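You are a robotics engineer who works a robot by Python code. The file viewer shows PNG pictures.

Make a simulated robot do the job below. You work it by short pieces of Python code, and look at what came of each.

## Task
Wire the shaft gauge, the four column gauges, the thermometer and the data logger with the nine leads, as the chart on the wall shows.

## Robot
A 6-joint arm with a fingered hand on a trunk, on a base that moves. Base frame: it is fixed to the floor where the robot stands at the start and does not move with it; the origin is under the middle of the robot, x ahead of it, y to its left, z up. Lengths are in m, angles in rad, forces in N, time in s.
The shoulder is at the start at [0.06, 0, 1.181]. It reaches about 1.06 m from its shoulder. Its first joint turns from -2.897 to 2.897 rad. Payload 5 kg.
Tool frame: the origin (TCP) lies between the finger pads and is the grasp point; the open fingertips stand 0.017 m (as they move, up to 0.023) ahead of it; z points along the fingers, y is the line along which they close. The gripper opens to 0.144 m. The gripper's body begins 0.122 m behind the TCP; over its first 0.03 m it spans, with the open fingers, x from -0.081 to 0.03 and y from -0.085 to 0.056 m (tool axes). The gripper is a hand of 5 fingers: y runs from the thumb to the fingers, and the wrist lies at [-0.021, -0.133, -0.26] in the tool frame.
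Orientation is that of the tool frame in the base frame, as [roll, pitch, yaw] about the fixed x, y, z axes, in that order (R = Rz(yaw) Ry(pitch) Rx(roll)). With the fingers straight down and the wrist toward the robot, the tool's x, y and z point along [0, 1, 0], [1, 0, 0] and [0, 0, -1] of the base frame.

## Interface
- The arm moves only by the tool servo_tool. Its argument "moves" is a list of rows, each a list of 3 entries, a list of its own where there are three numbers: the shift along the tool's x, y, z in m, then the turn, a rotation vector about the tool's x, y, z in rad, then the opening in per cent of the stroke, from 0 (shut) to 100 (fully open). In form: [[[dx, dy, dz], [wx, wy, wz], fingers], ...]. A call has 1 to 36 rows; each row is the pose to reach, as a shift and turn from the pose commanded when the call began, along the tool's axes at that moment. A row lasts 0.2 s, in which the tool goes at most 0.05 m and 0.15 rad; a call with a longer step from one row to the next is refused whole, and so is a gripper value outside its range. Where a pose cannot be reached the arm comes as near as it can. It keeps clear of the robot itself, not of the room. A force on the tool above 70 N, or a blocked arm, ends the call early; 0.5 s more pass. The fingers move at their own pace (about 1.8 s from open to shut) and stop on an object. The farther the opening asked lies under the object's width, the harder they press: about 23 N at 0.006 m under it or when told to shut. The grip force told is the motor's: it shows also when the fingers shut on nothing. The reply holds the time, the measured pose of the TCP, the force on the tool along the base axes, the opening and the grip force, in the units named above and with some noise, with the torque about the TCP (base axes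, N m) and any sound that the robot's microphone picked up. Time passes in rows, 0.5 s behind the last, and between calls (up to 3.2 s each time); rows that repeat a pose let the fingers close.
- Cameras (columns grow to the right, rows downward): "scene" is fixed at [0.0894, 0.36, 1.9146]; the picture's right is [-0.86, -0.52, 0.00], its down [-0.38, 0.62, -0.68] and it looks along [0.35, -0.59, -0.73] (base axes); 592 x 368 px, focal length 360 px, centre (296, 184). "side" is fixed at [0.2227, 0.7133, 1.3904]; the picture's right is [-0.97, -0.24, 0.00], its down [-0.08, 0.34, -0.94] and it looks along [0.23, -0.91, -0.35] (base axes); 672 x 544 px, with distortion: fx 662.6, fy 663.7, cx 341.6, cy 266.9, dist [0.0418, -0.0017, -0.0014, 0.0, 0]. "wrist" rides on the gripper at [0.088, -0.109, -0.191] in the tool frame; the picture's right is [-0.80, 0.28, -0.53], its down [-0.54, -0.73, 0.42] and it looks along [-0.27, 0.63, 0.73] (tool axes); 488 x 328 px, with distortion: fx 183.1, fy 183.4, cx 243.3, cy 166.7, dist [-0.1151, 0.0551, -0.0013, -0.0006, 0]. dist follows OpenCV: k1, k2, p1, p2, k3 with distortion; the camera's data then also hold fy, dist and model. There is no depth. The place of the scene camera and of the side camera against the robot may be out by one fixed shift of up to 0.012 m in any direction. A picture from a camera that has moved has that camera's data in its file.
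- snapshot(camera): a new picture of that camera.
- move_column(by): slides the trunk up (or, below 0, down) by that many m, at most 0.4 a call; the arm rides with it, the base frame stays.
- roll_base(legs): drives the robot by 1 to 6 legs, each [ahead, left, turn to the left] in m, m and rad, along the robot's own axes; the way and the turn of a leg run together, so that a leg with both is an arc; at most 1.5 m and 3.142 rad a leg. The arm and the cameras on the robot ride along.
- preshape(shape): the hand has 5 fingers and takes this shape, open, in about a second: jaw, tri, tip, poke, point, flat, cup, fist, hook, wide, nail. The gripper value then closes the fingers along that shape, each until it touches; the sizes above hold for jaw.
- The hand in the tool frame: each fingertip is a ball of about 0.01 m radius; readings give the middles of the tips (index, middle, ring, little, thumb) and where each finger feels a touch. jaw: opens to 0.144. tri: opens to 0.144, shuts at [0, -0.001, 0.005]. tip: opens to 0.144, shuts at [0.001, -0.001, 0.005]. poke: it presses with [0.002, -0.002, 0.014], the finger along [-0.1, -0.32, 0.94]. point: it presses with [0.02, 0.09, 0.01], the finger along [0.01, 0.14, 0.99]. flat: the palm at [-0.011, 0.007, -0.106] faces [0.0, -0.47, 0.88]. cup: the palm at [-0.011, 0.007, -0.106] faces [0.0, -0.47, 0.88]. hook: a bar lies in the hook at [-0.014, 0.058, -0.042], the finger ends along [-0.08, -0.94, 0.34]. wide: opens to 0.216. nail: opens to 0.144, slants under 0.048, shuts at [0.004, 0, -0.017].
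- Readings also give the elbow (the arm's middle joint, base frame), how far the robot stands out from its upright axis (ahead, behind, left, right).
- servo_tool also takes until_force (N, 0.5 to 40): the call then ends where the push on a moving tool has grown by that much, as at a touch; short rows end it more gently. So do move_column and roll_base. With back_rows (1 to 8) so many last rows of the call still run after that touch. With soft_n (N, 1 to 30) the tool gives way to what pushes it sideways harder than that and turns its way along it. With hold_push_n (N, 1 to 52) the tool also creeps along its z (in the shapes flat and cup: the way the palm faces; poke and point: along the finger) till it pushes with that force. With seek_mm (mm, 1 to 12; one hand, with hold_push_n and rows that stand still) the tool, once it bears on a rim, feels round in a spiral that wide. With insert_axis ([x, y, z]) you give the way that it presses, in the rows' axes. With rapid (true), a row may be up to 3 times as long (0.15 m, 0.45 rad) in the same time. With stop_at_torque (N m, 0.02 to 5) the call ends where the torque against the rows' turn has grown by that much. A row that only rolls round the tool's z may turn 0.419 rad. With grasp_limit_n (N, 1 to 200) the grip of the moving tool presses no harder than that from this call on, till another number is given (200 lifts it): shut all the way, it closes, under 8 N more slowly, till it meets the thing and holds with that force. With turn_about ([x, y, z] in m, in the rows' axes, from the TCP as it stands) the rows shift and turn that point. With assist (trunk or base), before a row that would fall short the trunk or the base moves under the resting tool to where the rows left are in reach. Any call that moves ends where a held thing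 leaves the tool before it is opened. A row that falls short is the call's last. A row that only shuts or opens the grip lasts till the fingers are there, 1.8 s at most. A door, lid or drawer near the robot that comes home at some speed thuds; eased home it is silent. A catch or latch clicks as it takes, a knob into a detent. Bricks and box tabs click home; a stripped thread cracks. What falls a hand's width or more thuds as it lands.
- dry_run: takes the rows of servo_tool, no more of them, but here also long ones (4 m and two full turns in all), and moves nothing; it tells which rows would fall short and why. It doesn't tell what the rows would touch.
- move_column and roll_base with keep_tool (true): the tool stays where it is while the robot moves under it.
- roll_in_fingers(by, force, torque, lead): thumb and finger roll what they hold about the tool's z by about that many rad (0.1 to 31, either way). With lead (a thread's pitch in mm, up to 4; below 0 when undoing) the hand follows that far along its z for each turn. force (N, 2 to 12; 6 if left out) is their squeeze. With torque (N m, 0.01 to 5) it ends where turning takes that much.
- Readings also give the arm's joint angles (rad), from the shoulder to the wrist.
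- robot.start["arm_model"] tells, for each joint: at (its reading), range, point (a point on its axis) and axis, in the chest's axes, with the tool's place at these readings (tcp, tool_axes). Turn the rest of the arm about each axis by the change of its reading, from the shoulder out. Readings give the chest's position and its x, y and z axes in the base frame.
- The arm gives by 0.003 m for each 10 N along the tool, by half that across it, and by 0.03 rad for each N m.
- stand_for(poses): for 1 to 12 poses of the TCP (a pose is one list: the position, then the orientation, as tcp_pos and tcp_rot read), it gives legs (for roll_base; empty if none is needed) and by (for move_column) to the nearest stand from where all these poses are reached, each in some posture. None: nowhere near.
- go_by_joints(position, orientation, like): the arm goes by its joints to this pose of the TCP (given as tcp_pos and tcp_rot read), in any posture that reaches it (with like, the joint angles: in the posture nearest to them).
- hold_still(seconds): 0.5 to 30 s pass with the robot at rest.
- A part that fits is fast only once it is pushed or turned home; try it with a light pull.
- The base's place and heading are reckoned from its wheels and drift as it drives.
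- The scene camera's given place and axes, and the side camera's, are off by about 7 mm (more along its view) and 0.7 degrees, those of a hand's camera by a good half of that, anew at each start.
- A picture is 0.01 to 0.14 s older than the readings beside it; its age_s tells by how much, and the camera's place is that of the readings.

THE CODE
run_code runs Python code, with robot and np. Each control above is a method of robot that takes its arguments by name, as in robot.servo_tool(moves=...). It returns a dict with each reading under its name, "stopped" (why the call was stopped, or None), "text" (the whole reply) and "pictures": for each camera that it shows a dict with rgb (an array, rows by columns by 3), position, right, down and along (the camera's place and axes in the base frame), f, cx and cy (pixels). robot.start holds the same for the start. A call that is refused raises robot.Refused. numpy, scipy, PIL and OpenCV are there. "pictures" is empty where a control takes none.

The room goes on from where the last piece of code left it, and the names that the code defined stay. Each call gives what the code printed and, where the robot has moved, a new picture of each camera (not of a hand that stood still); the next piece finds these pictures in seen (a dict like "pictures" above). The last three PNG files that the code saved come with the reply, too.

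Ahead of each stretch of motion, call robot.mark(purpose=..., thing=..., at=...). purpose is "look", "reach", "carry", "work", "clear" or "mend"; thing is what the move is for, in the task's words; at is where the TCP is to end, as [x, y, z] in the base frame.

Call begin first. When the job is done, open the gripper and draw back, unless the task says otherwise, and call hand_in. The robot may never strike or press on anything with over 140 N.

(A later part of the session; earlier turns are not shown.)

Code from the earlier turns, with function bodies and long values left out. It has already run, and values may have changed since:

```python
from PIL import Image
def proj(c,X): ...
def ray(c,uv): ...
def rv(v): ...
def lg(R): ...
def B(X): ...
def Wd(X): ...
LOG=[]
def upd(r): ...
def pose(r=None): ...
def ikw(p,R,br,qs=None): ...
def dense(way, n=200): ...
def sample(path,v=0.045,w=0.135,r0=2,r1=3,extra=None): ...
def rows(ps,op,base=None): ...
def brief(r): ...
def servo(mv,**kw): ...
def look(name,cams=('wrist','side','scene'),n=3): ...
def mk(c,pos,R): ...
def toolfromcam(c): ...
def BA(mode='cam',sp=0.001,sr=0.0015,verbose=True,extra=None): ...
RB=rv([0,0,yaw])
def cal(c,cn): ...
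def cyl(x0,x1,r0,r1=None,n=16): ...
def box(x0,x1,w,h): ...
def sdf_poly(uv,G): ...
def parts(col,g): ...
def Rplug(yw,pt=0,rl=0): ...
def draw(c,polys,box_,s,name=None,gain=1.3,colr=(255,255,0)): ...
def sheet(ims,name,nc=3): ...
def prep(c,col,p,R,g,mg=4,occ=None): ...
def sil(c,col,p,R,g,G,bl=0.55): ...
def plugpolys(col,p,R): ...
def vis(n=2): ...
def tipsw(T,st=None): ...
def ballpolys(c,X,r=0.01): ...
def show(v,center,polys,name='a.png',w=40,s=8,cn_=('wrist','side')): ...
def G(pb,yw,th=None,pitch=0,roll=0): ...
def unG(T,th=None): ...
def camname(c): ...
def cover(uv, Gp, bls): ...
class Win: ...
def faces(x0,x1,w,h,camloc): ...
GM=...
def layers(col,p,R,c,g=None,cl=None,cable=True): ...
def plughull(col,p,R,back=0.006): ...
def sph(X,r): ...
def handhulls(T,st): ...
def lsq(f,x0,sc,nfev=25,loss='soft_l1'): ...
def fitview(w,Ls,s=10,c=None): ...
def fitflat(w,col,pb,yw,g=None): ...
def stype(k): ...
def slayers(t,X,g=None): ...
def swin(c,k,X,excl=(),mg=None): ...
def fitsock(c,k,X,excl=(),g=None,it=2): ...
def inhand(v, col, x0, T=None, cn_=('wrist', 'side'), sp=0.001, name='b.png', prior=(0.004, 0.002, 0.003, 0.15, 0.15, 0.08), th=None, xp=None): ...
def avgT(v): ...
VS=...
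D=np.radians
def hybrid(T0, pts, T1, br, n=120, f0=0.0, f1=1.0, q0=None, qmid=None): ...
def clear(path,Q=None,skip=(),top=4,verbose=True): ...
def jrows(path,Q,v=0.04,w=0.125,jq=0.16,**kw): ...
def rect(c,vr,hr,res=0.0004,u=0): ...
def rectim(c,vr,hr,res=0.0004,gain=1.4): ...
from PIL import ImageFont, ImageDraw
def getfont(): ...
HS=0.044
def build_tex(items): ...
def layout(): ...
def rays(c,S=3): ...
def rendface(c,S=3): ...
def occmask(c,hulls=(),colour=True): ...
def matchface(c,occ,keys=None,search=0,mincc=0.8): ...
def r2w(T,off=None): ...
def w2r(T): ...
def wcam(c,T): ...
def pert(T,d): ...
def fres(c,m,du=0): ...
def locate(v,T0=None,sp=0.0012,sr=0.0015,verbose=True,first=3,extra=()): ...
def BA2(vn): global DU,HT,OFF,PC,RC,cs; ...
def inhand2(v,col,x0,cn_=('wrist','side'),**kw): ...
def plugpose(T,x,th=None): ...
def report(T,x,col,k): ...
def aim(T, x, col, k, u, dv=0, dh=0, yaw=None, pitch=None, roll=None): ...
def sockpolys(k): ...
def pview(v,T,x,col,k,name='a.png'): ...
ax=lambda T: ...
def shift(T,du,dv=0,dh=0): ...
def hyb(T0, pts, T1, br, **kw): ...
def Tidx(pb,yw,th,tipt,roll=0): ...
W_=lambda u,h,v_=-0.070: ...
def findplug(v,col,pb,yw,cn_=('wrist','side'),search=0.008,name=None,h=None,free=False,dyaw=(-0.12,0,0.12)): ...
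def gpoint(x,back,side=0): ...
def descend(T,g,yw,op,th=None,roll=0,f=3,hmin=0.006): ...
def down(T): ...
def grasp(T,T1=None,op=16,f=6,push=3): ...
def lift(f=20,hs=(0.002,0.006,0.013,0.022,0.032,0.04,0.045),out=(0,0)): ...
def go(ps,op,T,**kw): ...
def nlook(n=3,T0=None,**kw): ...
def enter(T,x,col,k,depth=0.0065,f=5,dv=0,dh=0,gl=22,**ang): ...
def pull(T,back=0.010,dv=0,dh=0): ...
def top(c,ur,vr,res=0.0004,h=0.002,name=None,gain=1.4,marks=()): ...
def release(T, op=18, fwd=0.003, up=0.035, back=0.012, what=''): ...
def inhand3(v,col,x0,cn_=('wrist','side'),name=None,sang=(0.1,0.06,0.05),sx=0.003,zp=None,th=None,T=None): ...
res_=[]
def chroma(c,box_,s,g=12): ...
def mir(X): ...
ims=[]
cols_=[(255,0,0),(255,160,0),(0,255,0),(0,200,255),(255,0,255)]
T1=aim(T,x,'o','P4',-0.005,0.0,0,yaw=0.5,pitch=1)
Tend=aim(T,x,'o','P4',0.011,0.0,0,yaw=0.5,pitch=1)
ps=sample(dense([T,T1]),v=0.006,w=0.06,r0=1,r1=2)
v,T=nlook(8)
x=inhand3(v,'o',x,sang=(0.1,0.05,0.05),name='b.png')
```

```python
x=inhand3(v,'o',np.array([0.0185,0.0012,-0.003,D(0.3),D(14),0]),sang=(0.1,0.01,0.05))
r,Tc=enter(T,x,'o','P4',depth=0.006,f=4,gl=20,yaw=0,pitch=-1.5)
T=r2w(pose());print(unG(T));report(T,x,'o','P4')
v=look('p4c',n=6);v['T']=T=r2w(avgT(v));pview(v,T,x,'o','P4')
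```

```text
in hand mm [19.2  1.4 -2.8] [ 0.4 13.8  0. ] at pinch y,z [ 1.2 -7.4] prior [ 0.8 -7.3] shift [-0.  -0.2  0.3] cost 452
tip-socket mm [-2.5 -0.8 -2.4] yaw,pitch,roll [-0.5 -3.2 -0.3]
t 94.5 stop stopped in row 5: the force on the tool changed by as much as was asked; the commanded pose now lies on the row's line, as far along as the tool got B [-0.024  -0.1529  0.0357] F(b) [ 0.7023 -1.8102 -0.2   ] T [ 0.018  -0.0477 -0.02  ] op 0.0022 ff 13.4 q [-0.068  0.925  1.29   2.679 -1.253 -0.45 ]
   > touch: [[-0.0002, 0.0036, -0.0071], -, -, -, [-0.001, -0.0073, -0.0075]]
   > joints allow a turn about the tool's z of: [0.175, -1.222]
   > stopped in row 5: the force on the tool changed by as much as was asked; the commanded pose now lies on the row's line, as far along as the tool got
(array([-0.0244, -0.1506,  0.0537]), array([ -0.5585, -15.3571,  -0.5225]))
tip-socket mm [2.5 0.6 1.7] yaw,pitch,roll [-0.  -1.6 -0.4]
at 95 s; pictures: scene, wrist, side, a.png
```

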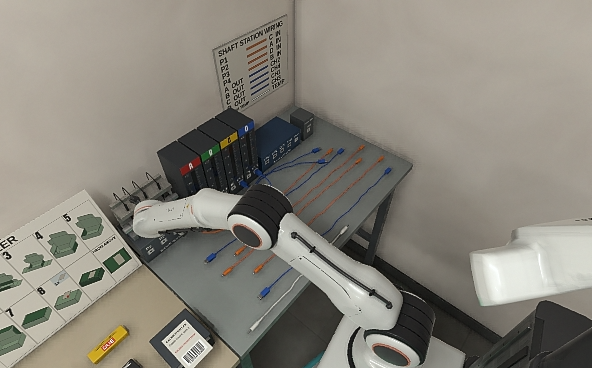

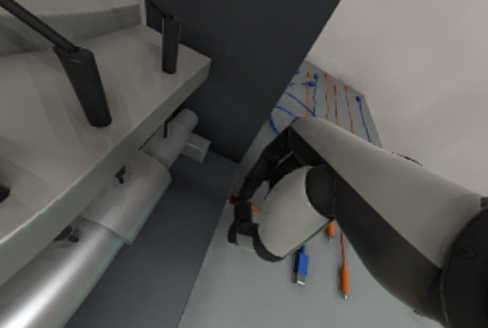

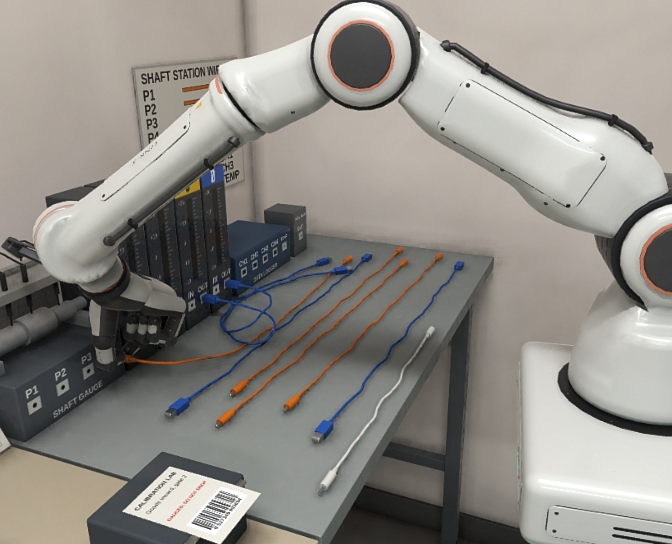

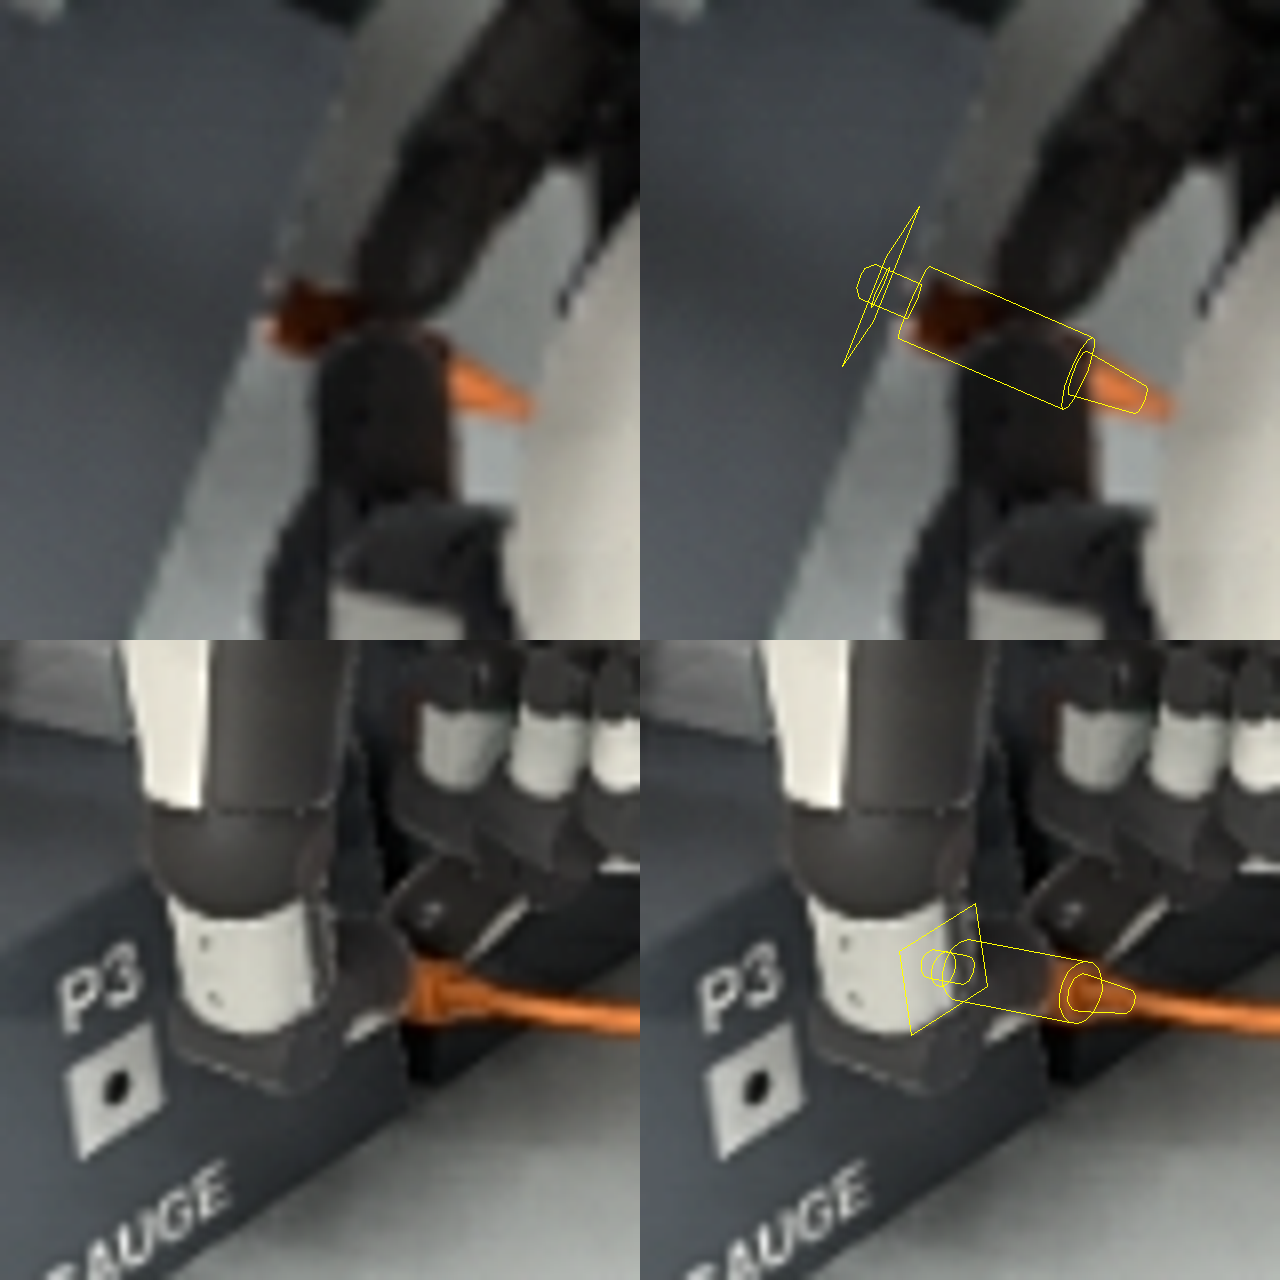

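```python
r=upd(robot.hold_still(seconds=1.0));brief(r);print(r['fingertips'][0],r['fingertips'][4])
v=look('p4d',n=10);T=r2w(avgT(v));v['T']=T;print(unG(T))
x3=inhand3(v,'o',x-[0.0015,0,0,0,0,0],sang=(0.1,0.08,0.05),name='b.png');report(T,x3,'o','P4')
```

```text
t 95.5 stop None B [-0.0241 -0.1535  0.0346] F(b) [-2.5349 -1.2266  1.3   ] T [ 0.0032 -0.0197 -0.03  ] op 0.0022 ff 8.8 q [-0.068  0.927  1.29   2.679 -1.251 -0.449]
   > mean force: [-0.75, -1.27, 0.57]
   > touch: [[0.0013, 0.0037, -0.008], -, -, -, [-0.0001, -0.0076, -0.0087]]
[0.005, 0.0094, -0.0167] [0.0026, -0.0149, -0.0182]
(array([-0.0237, -0.1512,  0.0525]), array([ -0.5999, -15.3996,  -0.604 ]))
in hand mm [18.6  1.2 -3.3] [ 1.3 13.9  0. ] at pinch y,z [ 0.8 -7.8] prior [ 0.9 -7.1] shift [-0.   0.1 -0.3] cost 381
tip-socket mm [ 2.5 -0.1  0.1] yaw,pitch,roll [ 0.8 -1.6 -0.2]
at 96 s; pictures: scene, wrist, side, b.png
```

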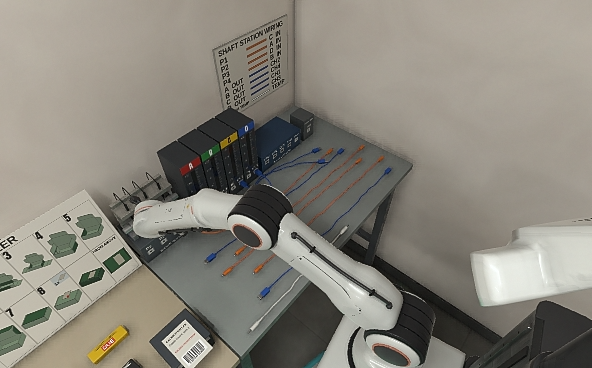

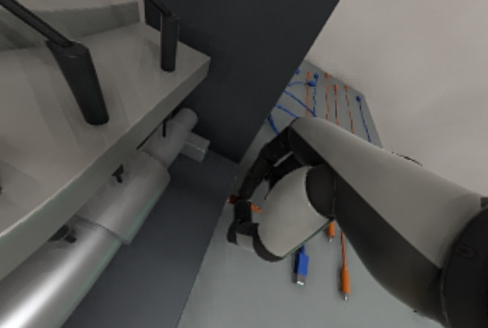

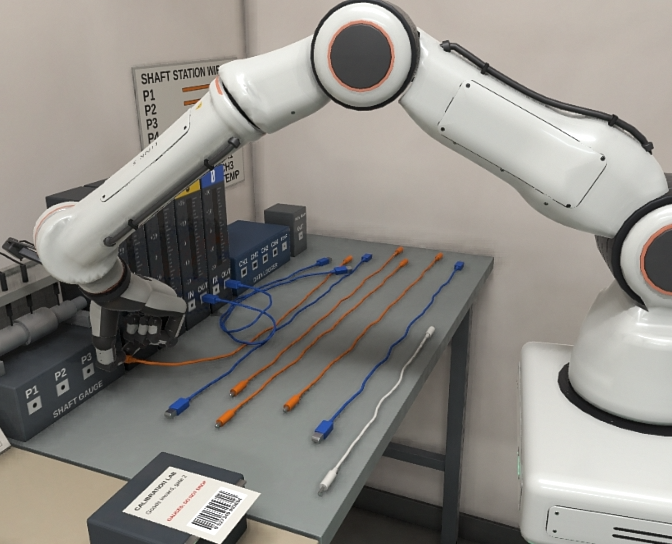

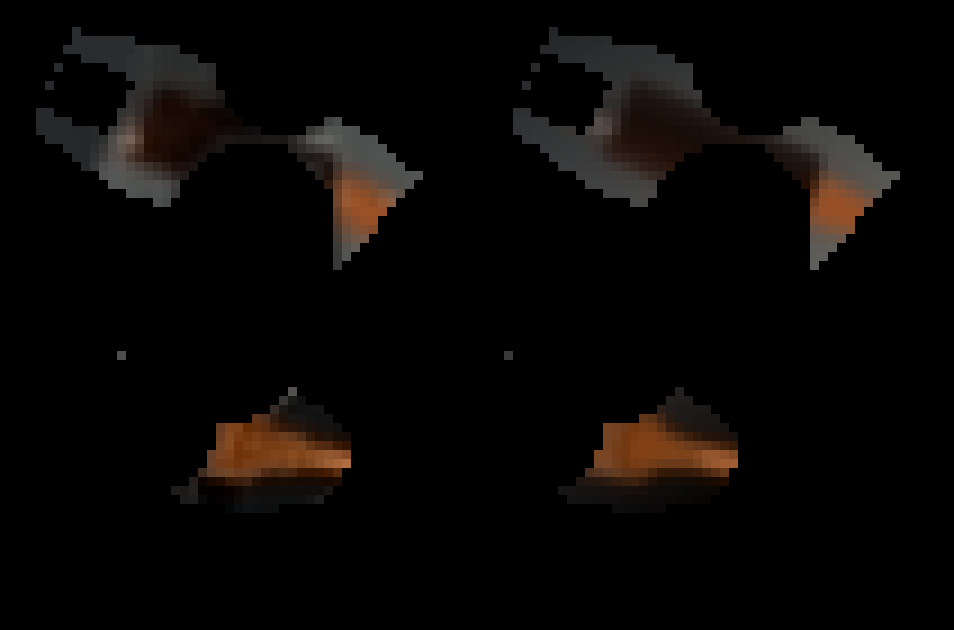

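```python
def mforce(r):
    for l in r['text'].split('\n'):
        if l.startswith('mean force'): return np.array(eval(l.split(':',1)[1]))@RB
    return np.array(r['force'])@RB
def press(T,du,dv=0,dh=0,f=16,step=0.002,gl=22,still=3,**kw):
    n=max(1,int(np.ceil(du/step)));ps=[shift(T,du*(i+1)/n,dv*min(1,(i+1)/2),dh*min(1,(i+1)/2)) for i in range(n)]
    r=servo(rows(ps+[ps[-1]]*still,0,T),until_force=f,grasp_limit_n=gl,**kw);print('F mean(b)',mforce(r).round(1),r['fingertips'][0],r['fingertips'][4]);return r
robot.mark(purpose='work',thing='orange lead plug in P4',at=[float(a) for a in shift(T,0.009)[0]])
r=press(T,0.010,-0.0007,0.0003,f=12)
v=look('p4e',n=6);T=r2w(avgT(v));v['T']=T;print(unG(T))
x3=inhand3(v,'o',x-[0.002,0,0,0,0,0],sang=(0.1,0.08,0.05));report(T,x3,'o','P4');pview(v,T,x3,'o','P4')
```

```text
t 97.3 stop stopped in row 6: the force on the tool changed by as much as was asked; the commanded pose now lies on the row's line, as far along as the tool got B [-0.0182 -0.1549  0.0338] F(b) [-0.6877  1.1032  1.    ] T [-0.028  -0.0147  0.01  ] op 0.0012 ff 21.4 q [-0.065  0.946  1.257  2.69  -1.267 -0.459]
   > touch: [[0.0057, 0.0044, -0.0072], -, -, -, [0.0013, -0.0069, -0.0086]]
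   > joints allow a turn about the tool's z of: [0.175, -1.222]
   > stopped in row 6: the force on the tool changed by as much as was asked; the commanded pose now lies on the row's line, as far along as the tool got
F mean(b) [-0.7  1.1  1. ] [0.0088, 0.0103, -0.015] [0.0008, -0.0141, -0.018]
(array([-0.0177, -0.1526,  0.052 ]), array([ -0.9573, -15.6822,  -0.5978]))
in hand mm [16.6  0.6 -4. ] [ 2.9 15.7  0. ] at pinch y,z [-0.2 -8.5] prior [-0.3 -6.3] shift [ 0.1  0.2 -0.4] cost 446
tip-socket mm [ 6.3 -2.  -0.3] yaw,pitch,roll [ 2.  -0.   0.2]
at 97 s; pictures: scene, wrist, side, a.png
```

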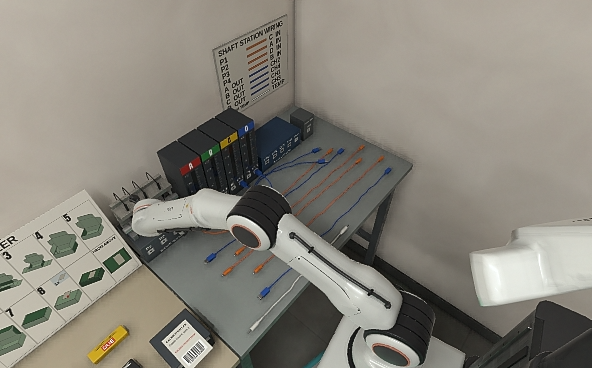

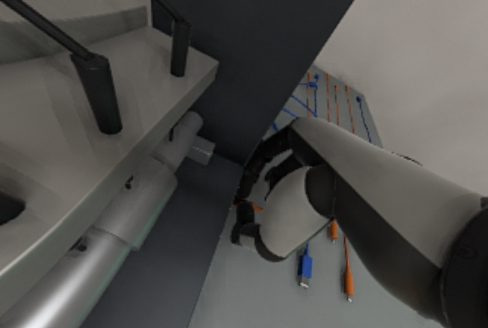

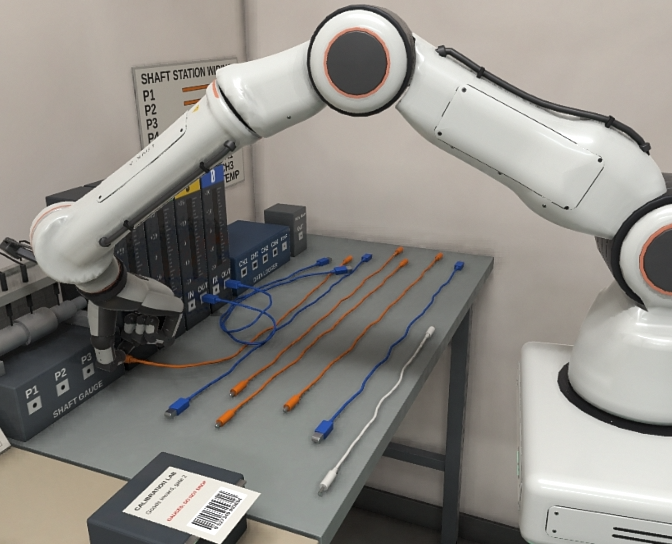

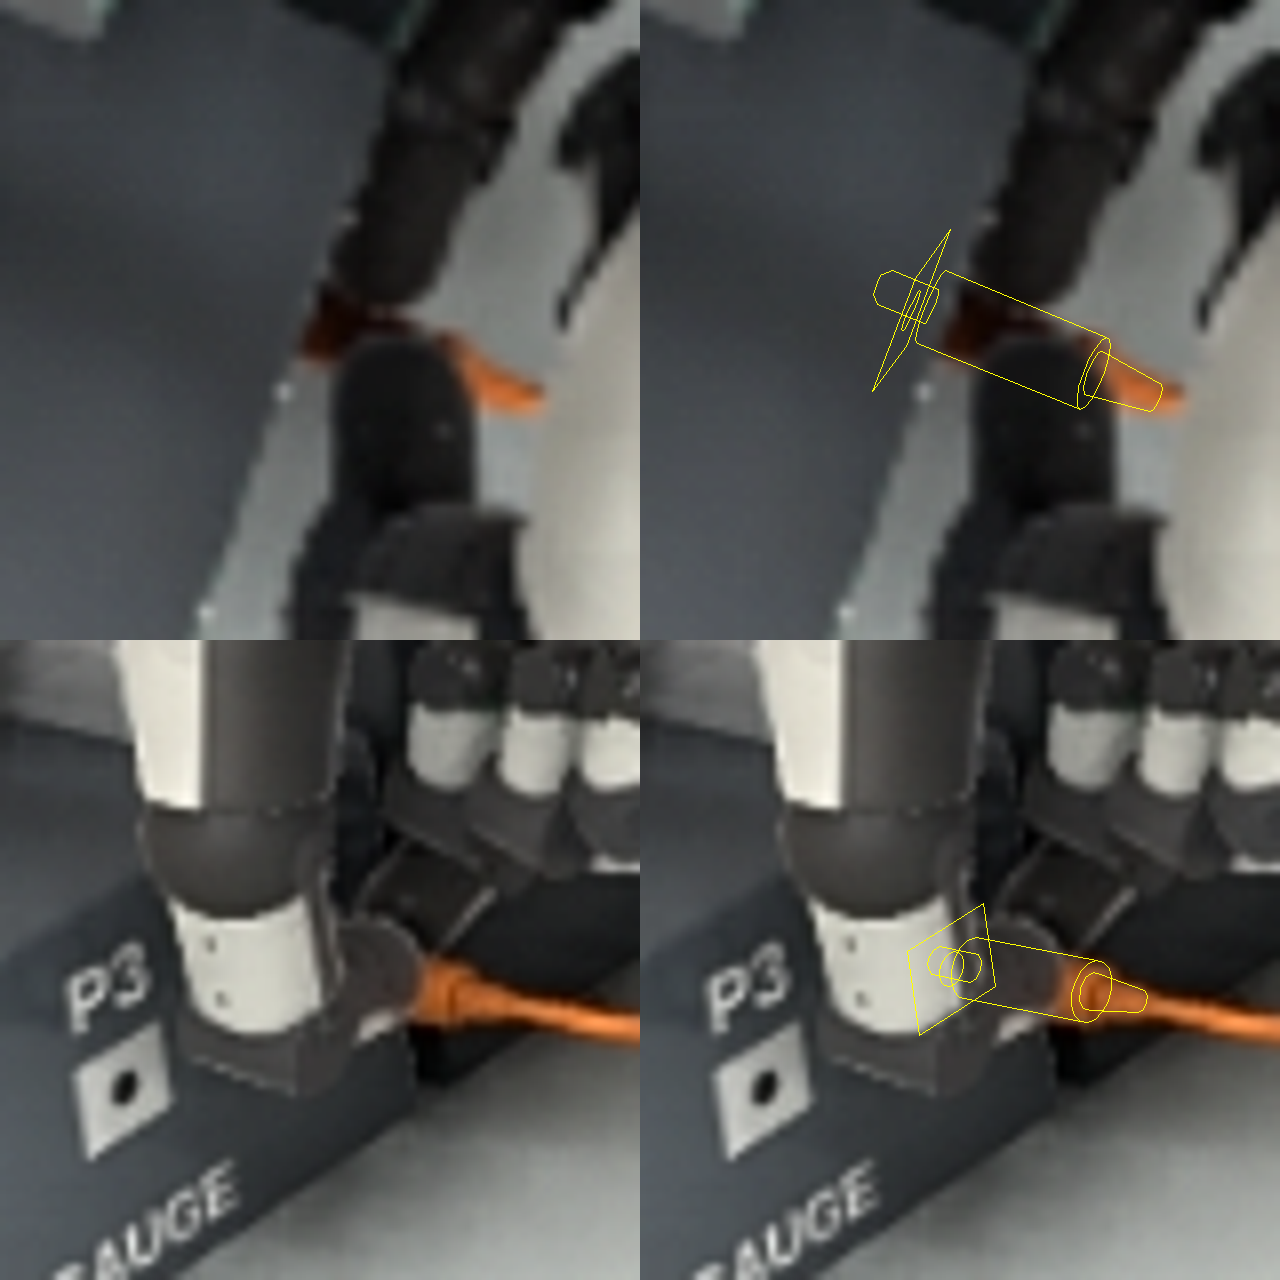

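```python
def seatfit(v,col,k,depth=0.006,name=None,cn_=('wrist','side'),T=None,sang=0.15):
    # plug with its axis through the socket's mouth; free: depth, yaw, pitch (+ small picture shifts)
    T=T or v['T'];g=GM[col]
    def pl(x,d=np.zeros(3)):
        R=Rplug(x[1],x[2],0);return Wd([0,VS[k],HS])+d+R[:,0]*(x[0]-g[3]),R
    x=np.r_[depth,0,0,np.zeros(6)];cw=wcam(v['wrist'],T)
    for it in range(3):
        ws=[]
        for cn in cn_:
            c=cw if cn=='wrist' else cal(v[cn],cn);p,R=pl(x,x[3:6] if cn=='wrist' else x[6:9]);hh=handhulls(T,v['st'])
            if cn=='side': hh=[h for h in hh if np.linalg.norm(h.mean(0)-c['position'])<np.linalg.norm(p-c['position'])+0.01]
            if B(c['position'])[0]>0: hh=hh+[Wd(np.array([[a,VS[k]+b,0.078] for a in (0,0.05) for b in (-0.05,0.05)]))]
            w=Win(c,plughull(col,p,R,0.011),3.5,hh,0.6 if cn=='wrist' else 1.0)
            if w.ok.sum()>30: ws.append((cn,w,(c['position']-p)@R))
        def f(x): return np.concatenate([w.res(layers(col,*pl(x,x[3:6] if cn=='wrist' else x[6:9]),w.c,cl=cl),wc=1.3 if col=='b' else 1.8) for cn,w,cl in ws]+[np.repeat(np.r_[x[1:3]/sang,x[3:]/0.0005],16)])
        x,sg,cost=lsq(f,x,[0.001,0.03,0.03]+[0.001]*6)
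    if name: sheet([fitview(w,layers(col,*pl(x,x[3:6] if cn=='wrist' else x[6:9]),w.c,cl=cl),9) for cn,w,cl in ws],name,1)
    print('seat depth mm',round(x[0]*1000,1),'of',round(g[3]*1000,1),'yaw,pitch',np.degrees(x[1:3]).round(1),'shifts',(x[3:]*1000).round(1),'cost',round(cost));return x[:3]
seatfit(v,'o','P4',name='b.png')
cw=wcam(v['wrist'],T)
for px in [(322,328),(470,372),(520,397)]:
    uv=np.array(px)/8+[195,160]-0.5;d=ray(cw,uv);t=(Wd([0,0,HS])[2]-cw['position'][2])/d[2];print(B(cw['position']+t*d))
print([B(p) for p in tipsw(T,v['st'])[[0,4]]])
```

```text
seat depth mm 7.3 of 9.1 yaw,pitch [6.1 1.9] shifts [ 0.1 -0.4  0.1 -0.1 -0.  -0.1] cost 374
[-0.0084 -0.1509  0.044 ]
[-0.0333 -0.1544  0.044 ]
[-0.0424 -0.154   0.044 ]
[array([-0.0118, -0.164 ,  0.0514]), array([-0.0199, -0.1395,  0.0524])]
at 97 s; pictures: b.png
```

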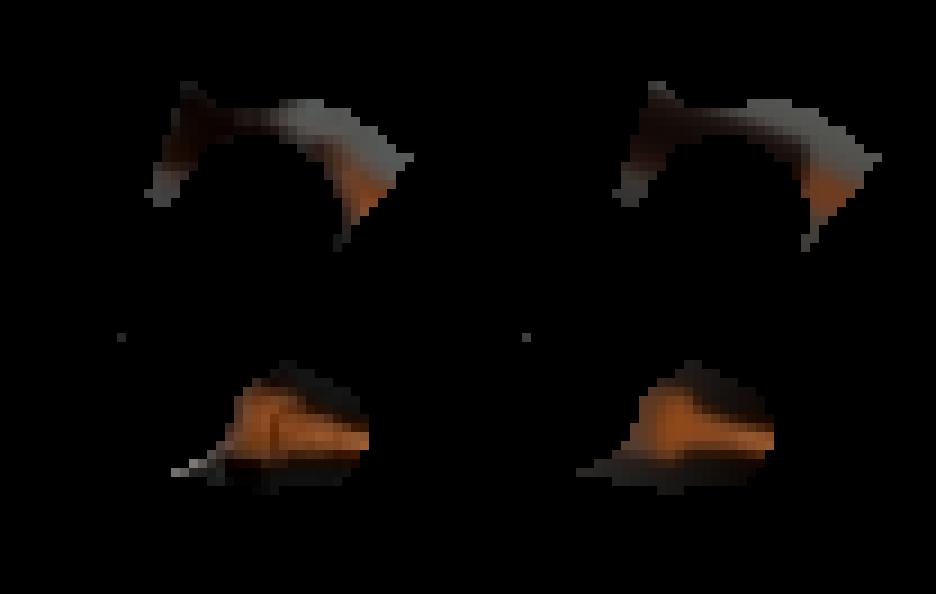

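```python
def about(T,k,yaw=0,pitch=0,u=0):
    c=Wd([u,VS[k],HS]);Q=RB@rv([0,0,D(yaw)])@rv([0,-D(pitch),0])@RB.T;return c+Q@(T[0]-c),Q@T[1]
T1=shift(about(T,'P4',-3),0,0.0006,0)
ps=[shift(about(T,'P4',-1.5),0.001,0.0003,0)]+[shift(T1,a) for a in (0.002,0.004,0.006,0.0075,0.009,0.009,0.009)]
r=servo(rows(ps,0,T),until_force=17,grasp_limit_n=22);print('F mean(b)',mforce(r).round(1),r['fingertips'][0],r['fingertips'][4])
v=look('p4f',n=6);T=r2w(avgT(v));v['T']=T;print(unG(T))
seatfit(v,'o','P4',0.008,name='b.png');pview(v,T,x3,'o','P4')
```

```text
t 99.1 stop stopped in row 6: the force on the tool changed by as much as was asked; the commanded pose now lies on the row's line, as far along as the tool got B [-0.0195 -0.1541  0.0317] F(b) [-8.024  -0.5058 -0.4   ] T [ 0.1736 -0.2553 -0.54  ] op 0.0012 ff 21.6 q [-0.068  0.976  1.206  2.74  -1.33  -0.412]
   > touch: [[0.0156, 0.0017, -0.0072], -, -, -, [0.009, -0.0091, -0.0089]]
   > joints allow a turn about the tool's z of: [0.0, -1.396]
   > stopped in row 6: the force on the tool changed by as much as was asked; the commanded pose now lies on the row's line, as far along as the tool got
F mean(b) [-8.  -0.5 -0.4] [0.0124, 0.0095, -0.0147] [0.0014, -0.0153, -0.0177]
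(array([-0.0182, -0.1524,  0.0496]), array([ -4.3718, -15.642 ,  -0.5232]))
seat depth mm 7.1 of 9.1 yaw,pitch [8.  7.1] shifts [ 0.3  0.1 -0.1 -0.2 -0.1 -0. ] cost 408
at 99 s; pictures: scene, wrist, side, b.png, a.png
```

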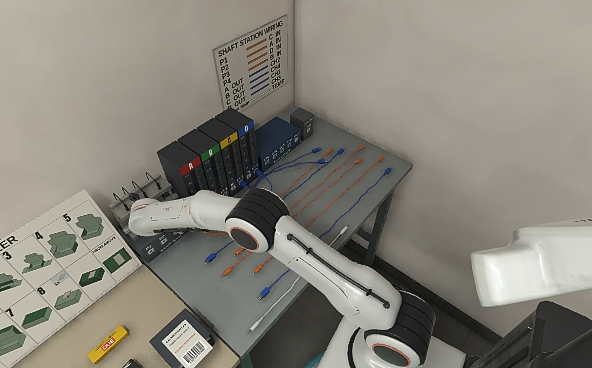

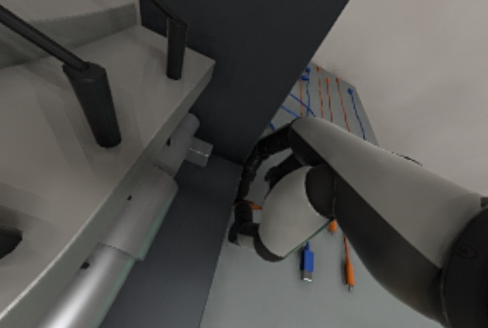

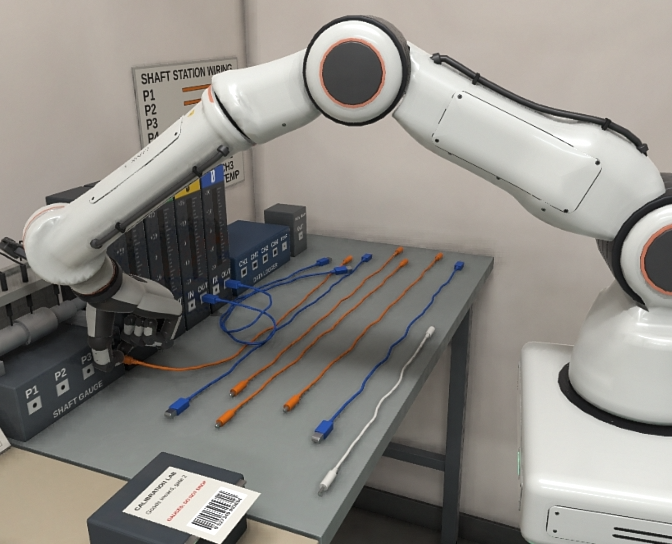

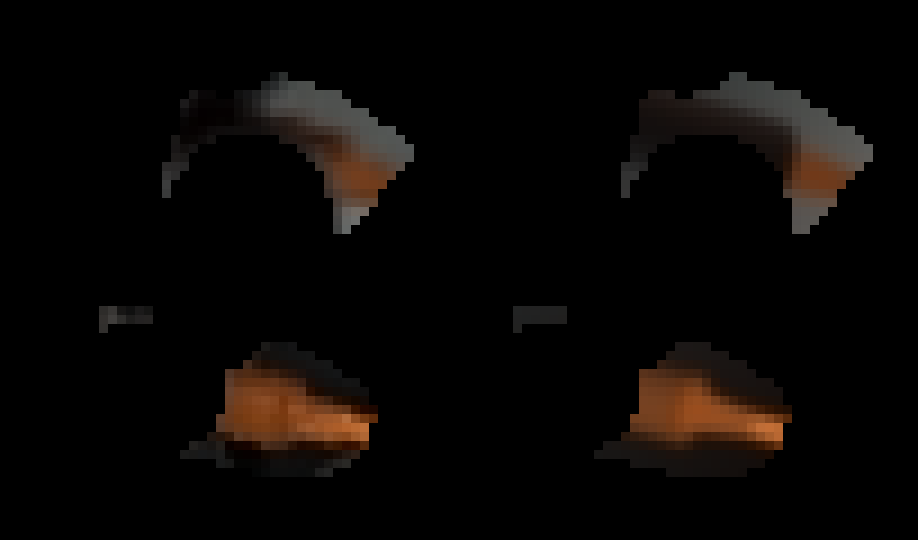

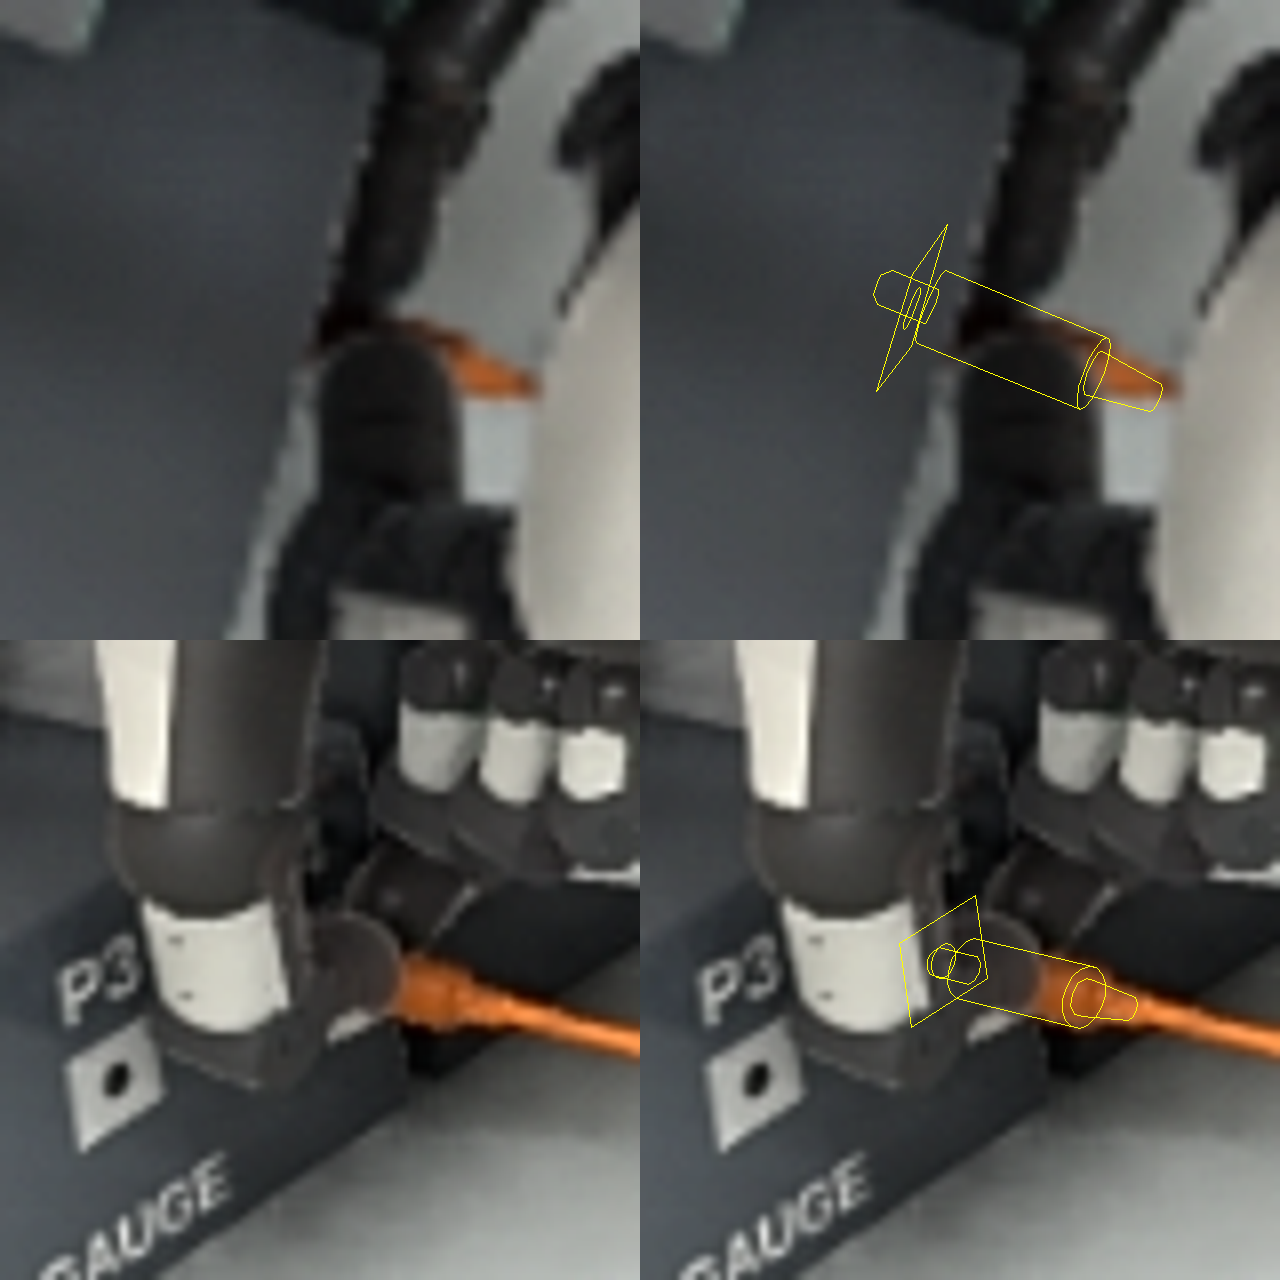

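```python
Tc=G([-0.0175,-0.151,0.0515],D(-4),pitch=D(-15.7))
Tn=G([-0.0255,-0.1515,0.0455],D(-5),th=D(23))
robot.mark(purpose='mend',thing='orange lead plug in P4',at=[float(a) for a in Tn[0]])
T0=shift(Tc,-0.0015)
ps=[T0,T0]+sample(dense([T0,Tn]),v=0.005,w=0.06,r0=1,r1=1)
r=servo(rows(ps,14,Tc),grasp_limit_n=14);print(r['fingertips'][0],r['fingertips'][4])
v,T=nlook(8);print(unG(T,D(23)))
xs=seatfit(v,'o','P4',0.007,name='b.png');pview(v,T,x3,'o','P4')
```

```text
t 101.2 stop None B [-0.0216 -0.1534  0.0281] F(b) [-0.4271  0.1326  0.6   ] T [-0.0312  0.005   0.01  ] op 0.0206 ff 0.1 q [-0.091  0.897  1.415  2.491 -1.136 -0.164]
   > joints allow a turn about the tool's z of: [0.349, -5.061]
[0.0027, 0.0205, -0.0149] [0.0034, -0.0211, -0.0172]
locate n 1 shift(b) mm [-0.8 -1.1  0. ] rot mrad [ 0.  -0.   0.1] sg [0.3 0.4 1.2 1.5 1.5 1.5] cost 0.6
(array([-0.0239, -0.1519,  0.0457]), array([-4.5482, -0.0837, -0.3875]))
seat depth mm 3.3 of 9.1 yaw,pitch [3.7 4.2] shifts [ 0.2  0.3 -0.1 -0.1 -0.1  0. ] cost 482
at 101 s; pictures: scene, wrist, side, b.png, a.png
```

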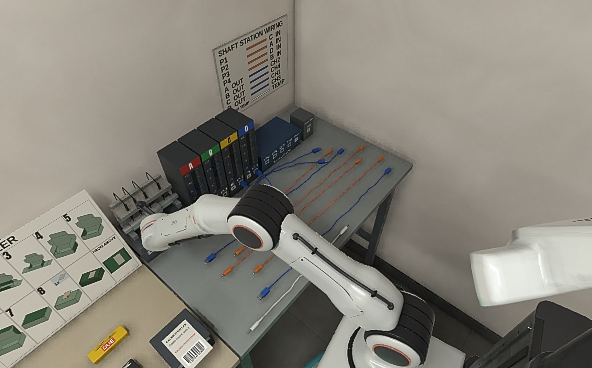

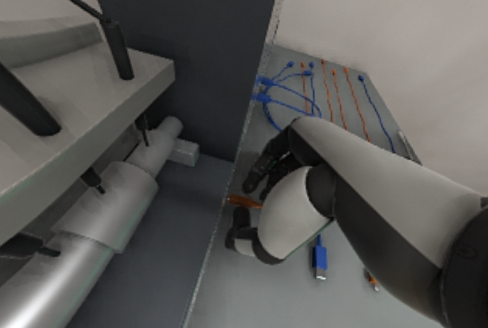

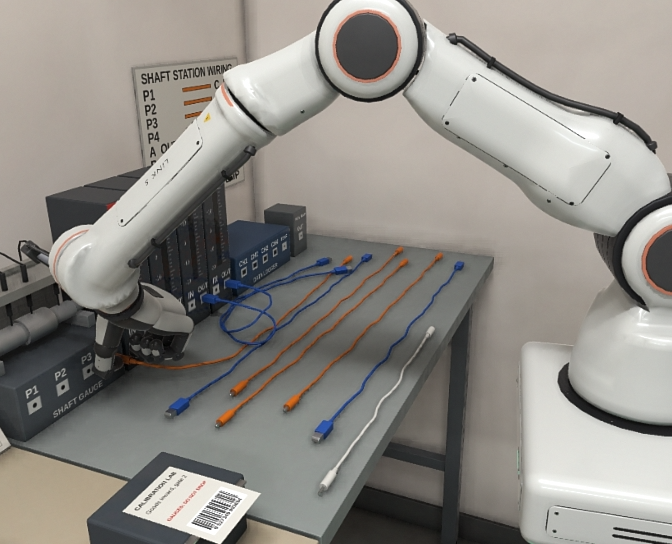

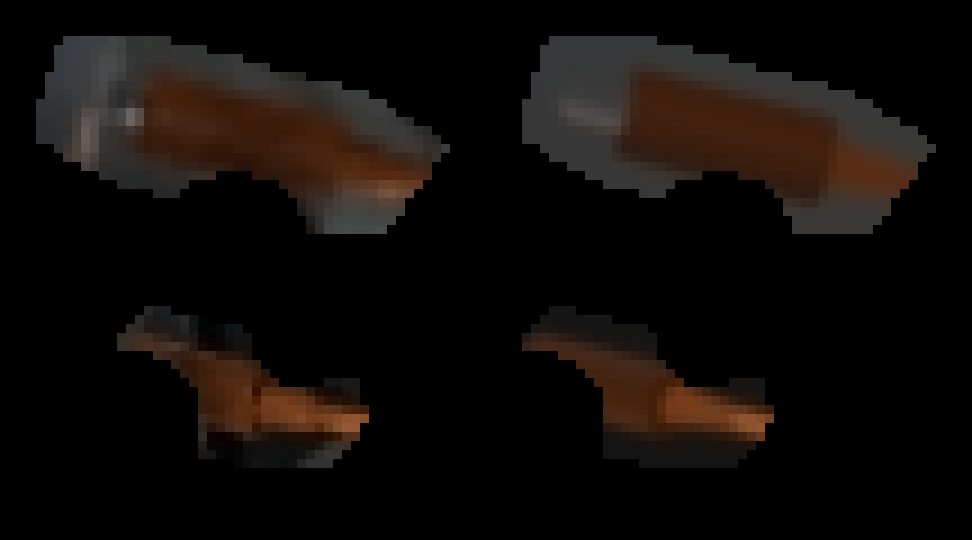

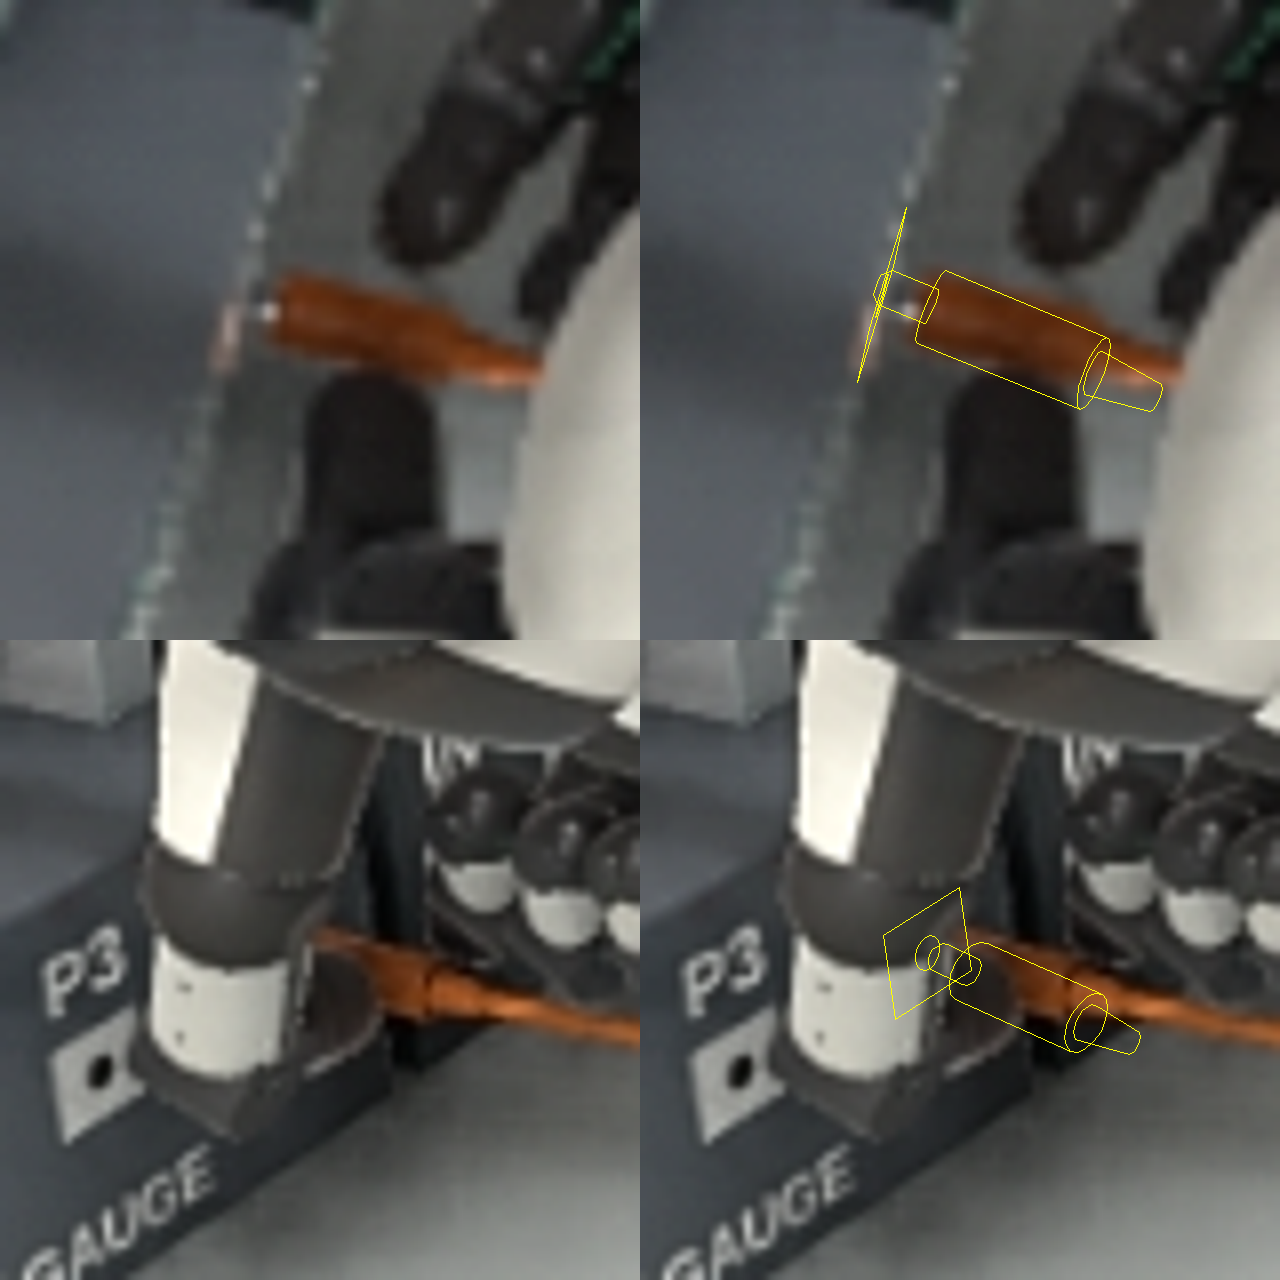

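```python
TH=D(23)
Tg=G([-0.029,-0.1527,0.044],D(-4))
r=servo(rows([Tg,Tg,Tg],[14,0,0],T),grasp_limit_n=13);print(r['fingertips'][0],r['fingertips'][4])
v,T=nlook(8,first=2);print(unG(T))
xs=seatfit(v,'o','P4',0.003,name='b.png');pview(v,T,x3,'o','P4')
```

```text
t 103.1 stop None B [-0.0269 -0.1547  0.0276] F(b) [-0.2783  0.461   0.5   ] T [-0.0115  0.0082  0.02  ] op 0.0071 ff 12.9 q [-0.087  0.881  1.452  2.466 -1.108 -0.155]
   > mean force: [0.0, 0.19, -0.15]
   > touch: [[0.004, 0.0039, -0.0166], -, -, -, [0.0043, -0.0081, -0.0168]]
   > joints allow a turn about the tool's z of: [0.349, -5.061]
[0.0051, 0.0111, -0.0174] [0.0025, -0.016, -0.018]
locate n 3 shift(b) mm [-0.2 -0.1  0.5] rot mrad [0.  0.1 0.5] sg [0.2 0.4 0.9 1.5 1.5 1.5] cost 1.7
(array([-0.0292, -0.1532,  0.0449]), array([-3.9728,  0.1331, -0.0865]))
seat depth mm 3.6 of 9.1 yaw,pitch [4.8 2.7] shifts [ 0.1 -0.1  0.  -0.1 -0.1 -0. ] cost 685
at 103 s; pictures: scene, wrist, side, b.png, a.png
```

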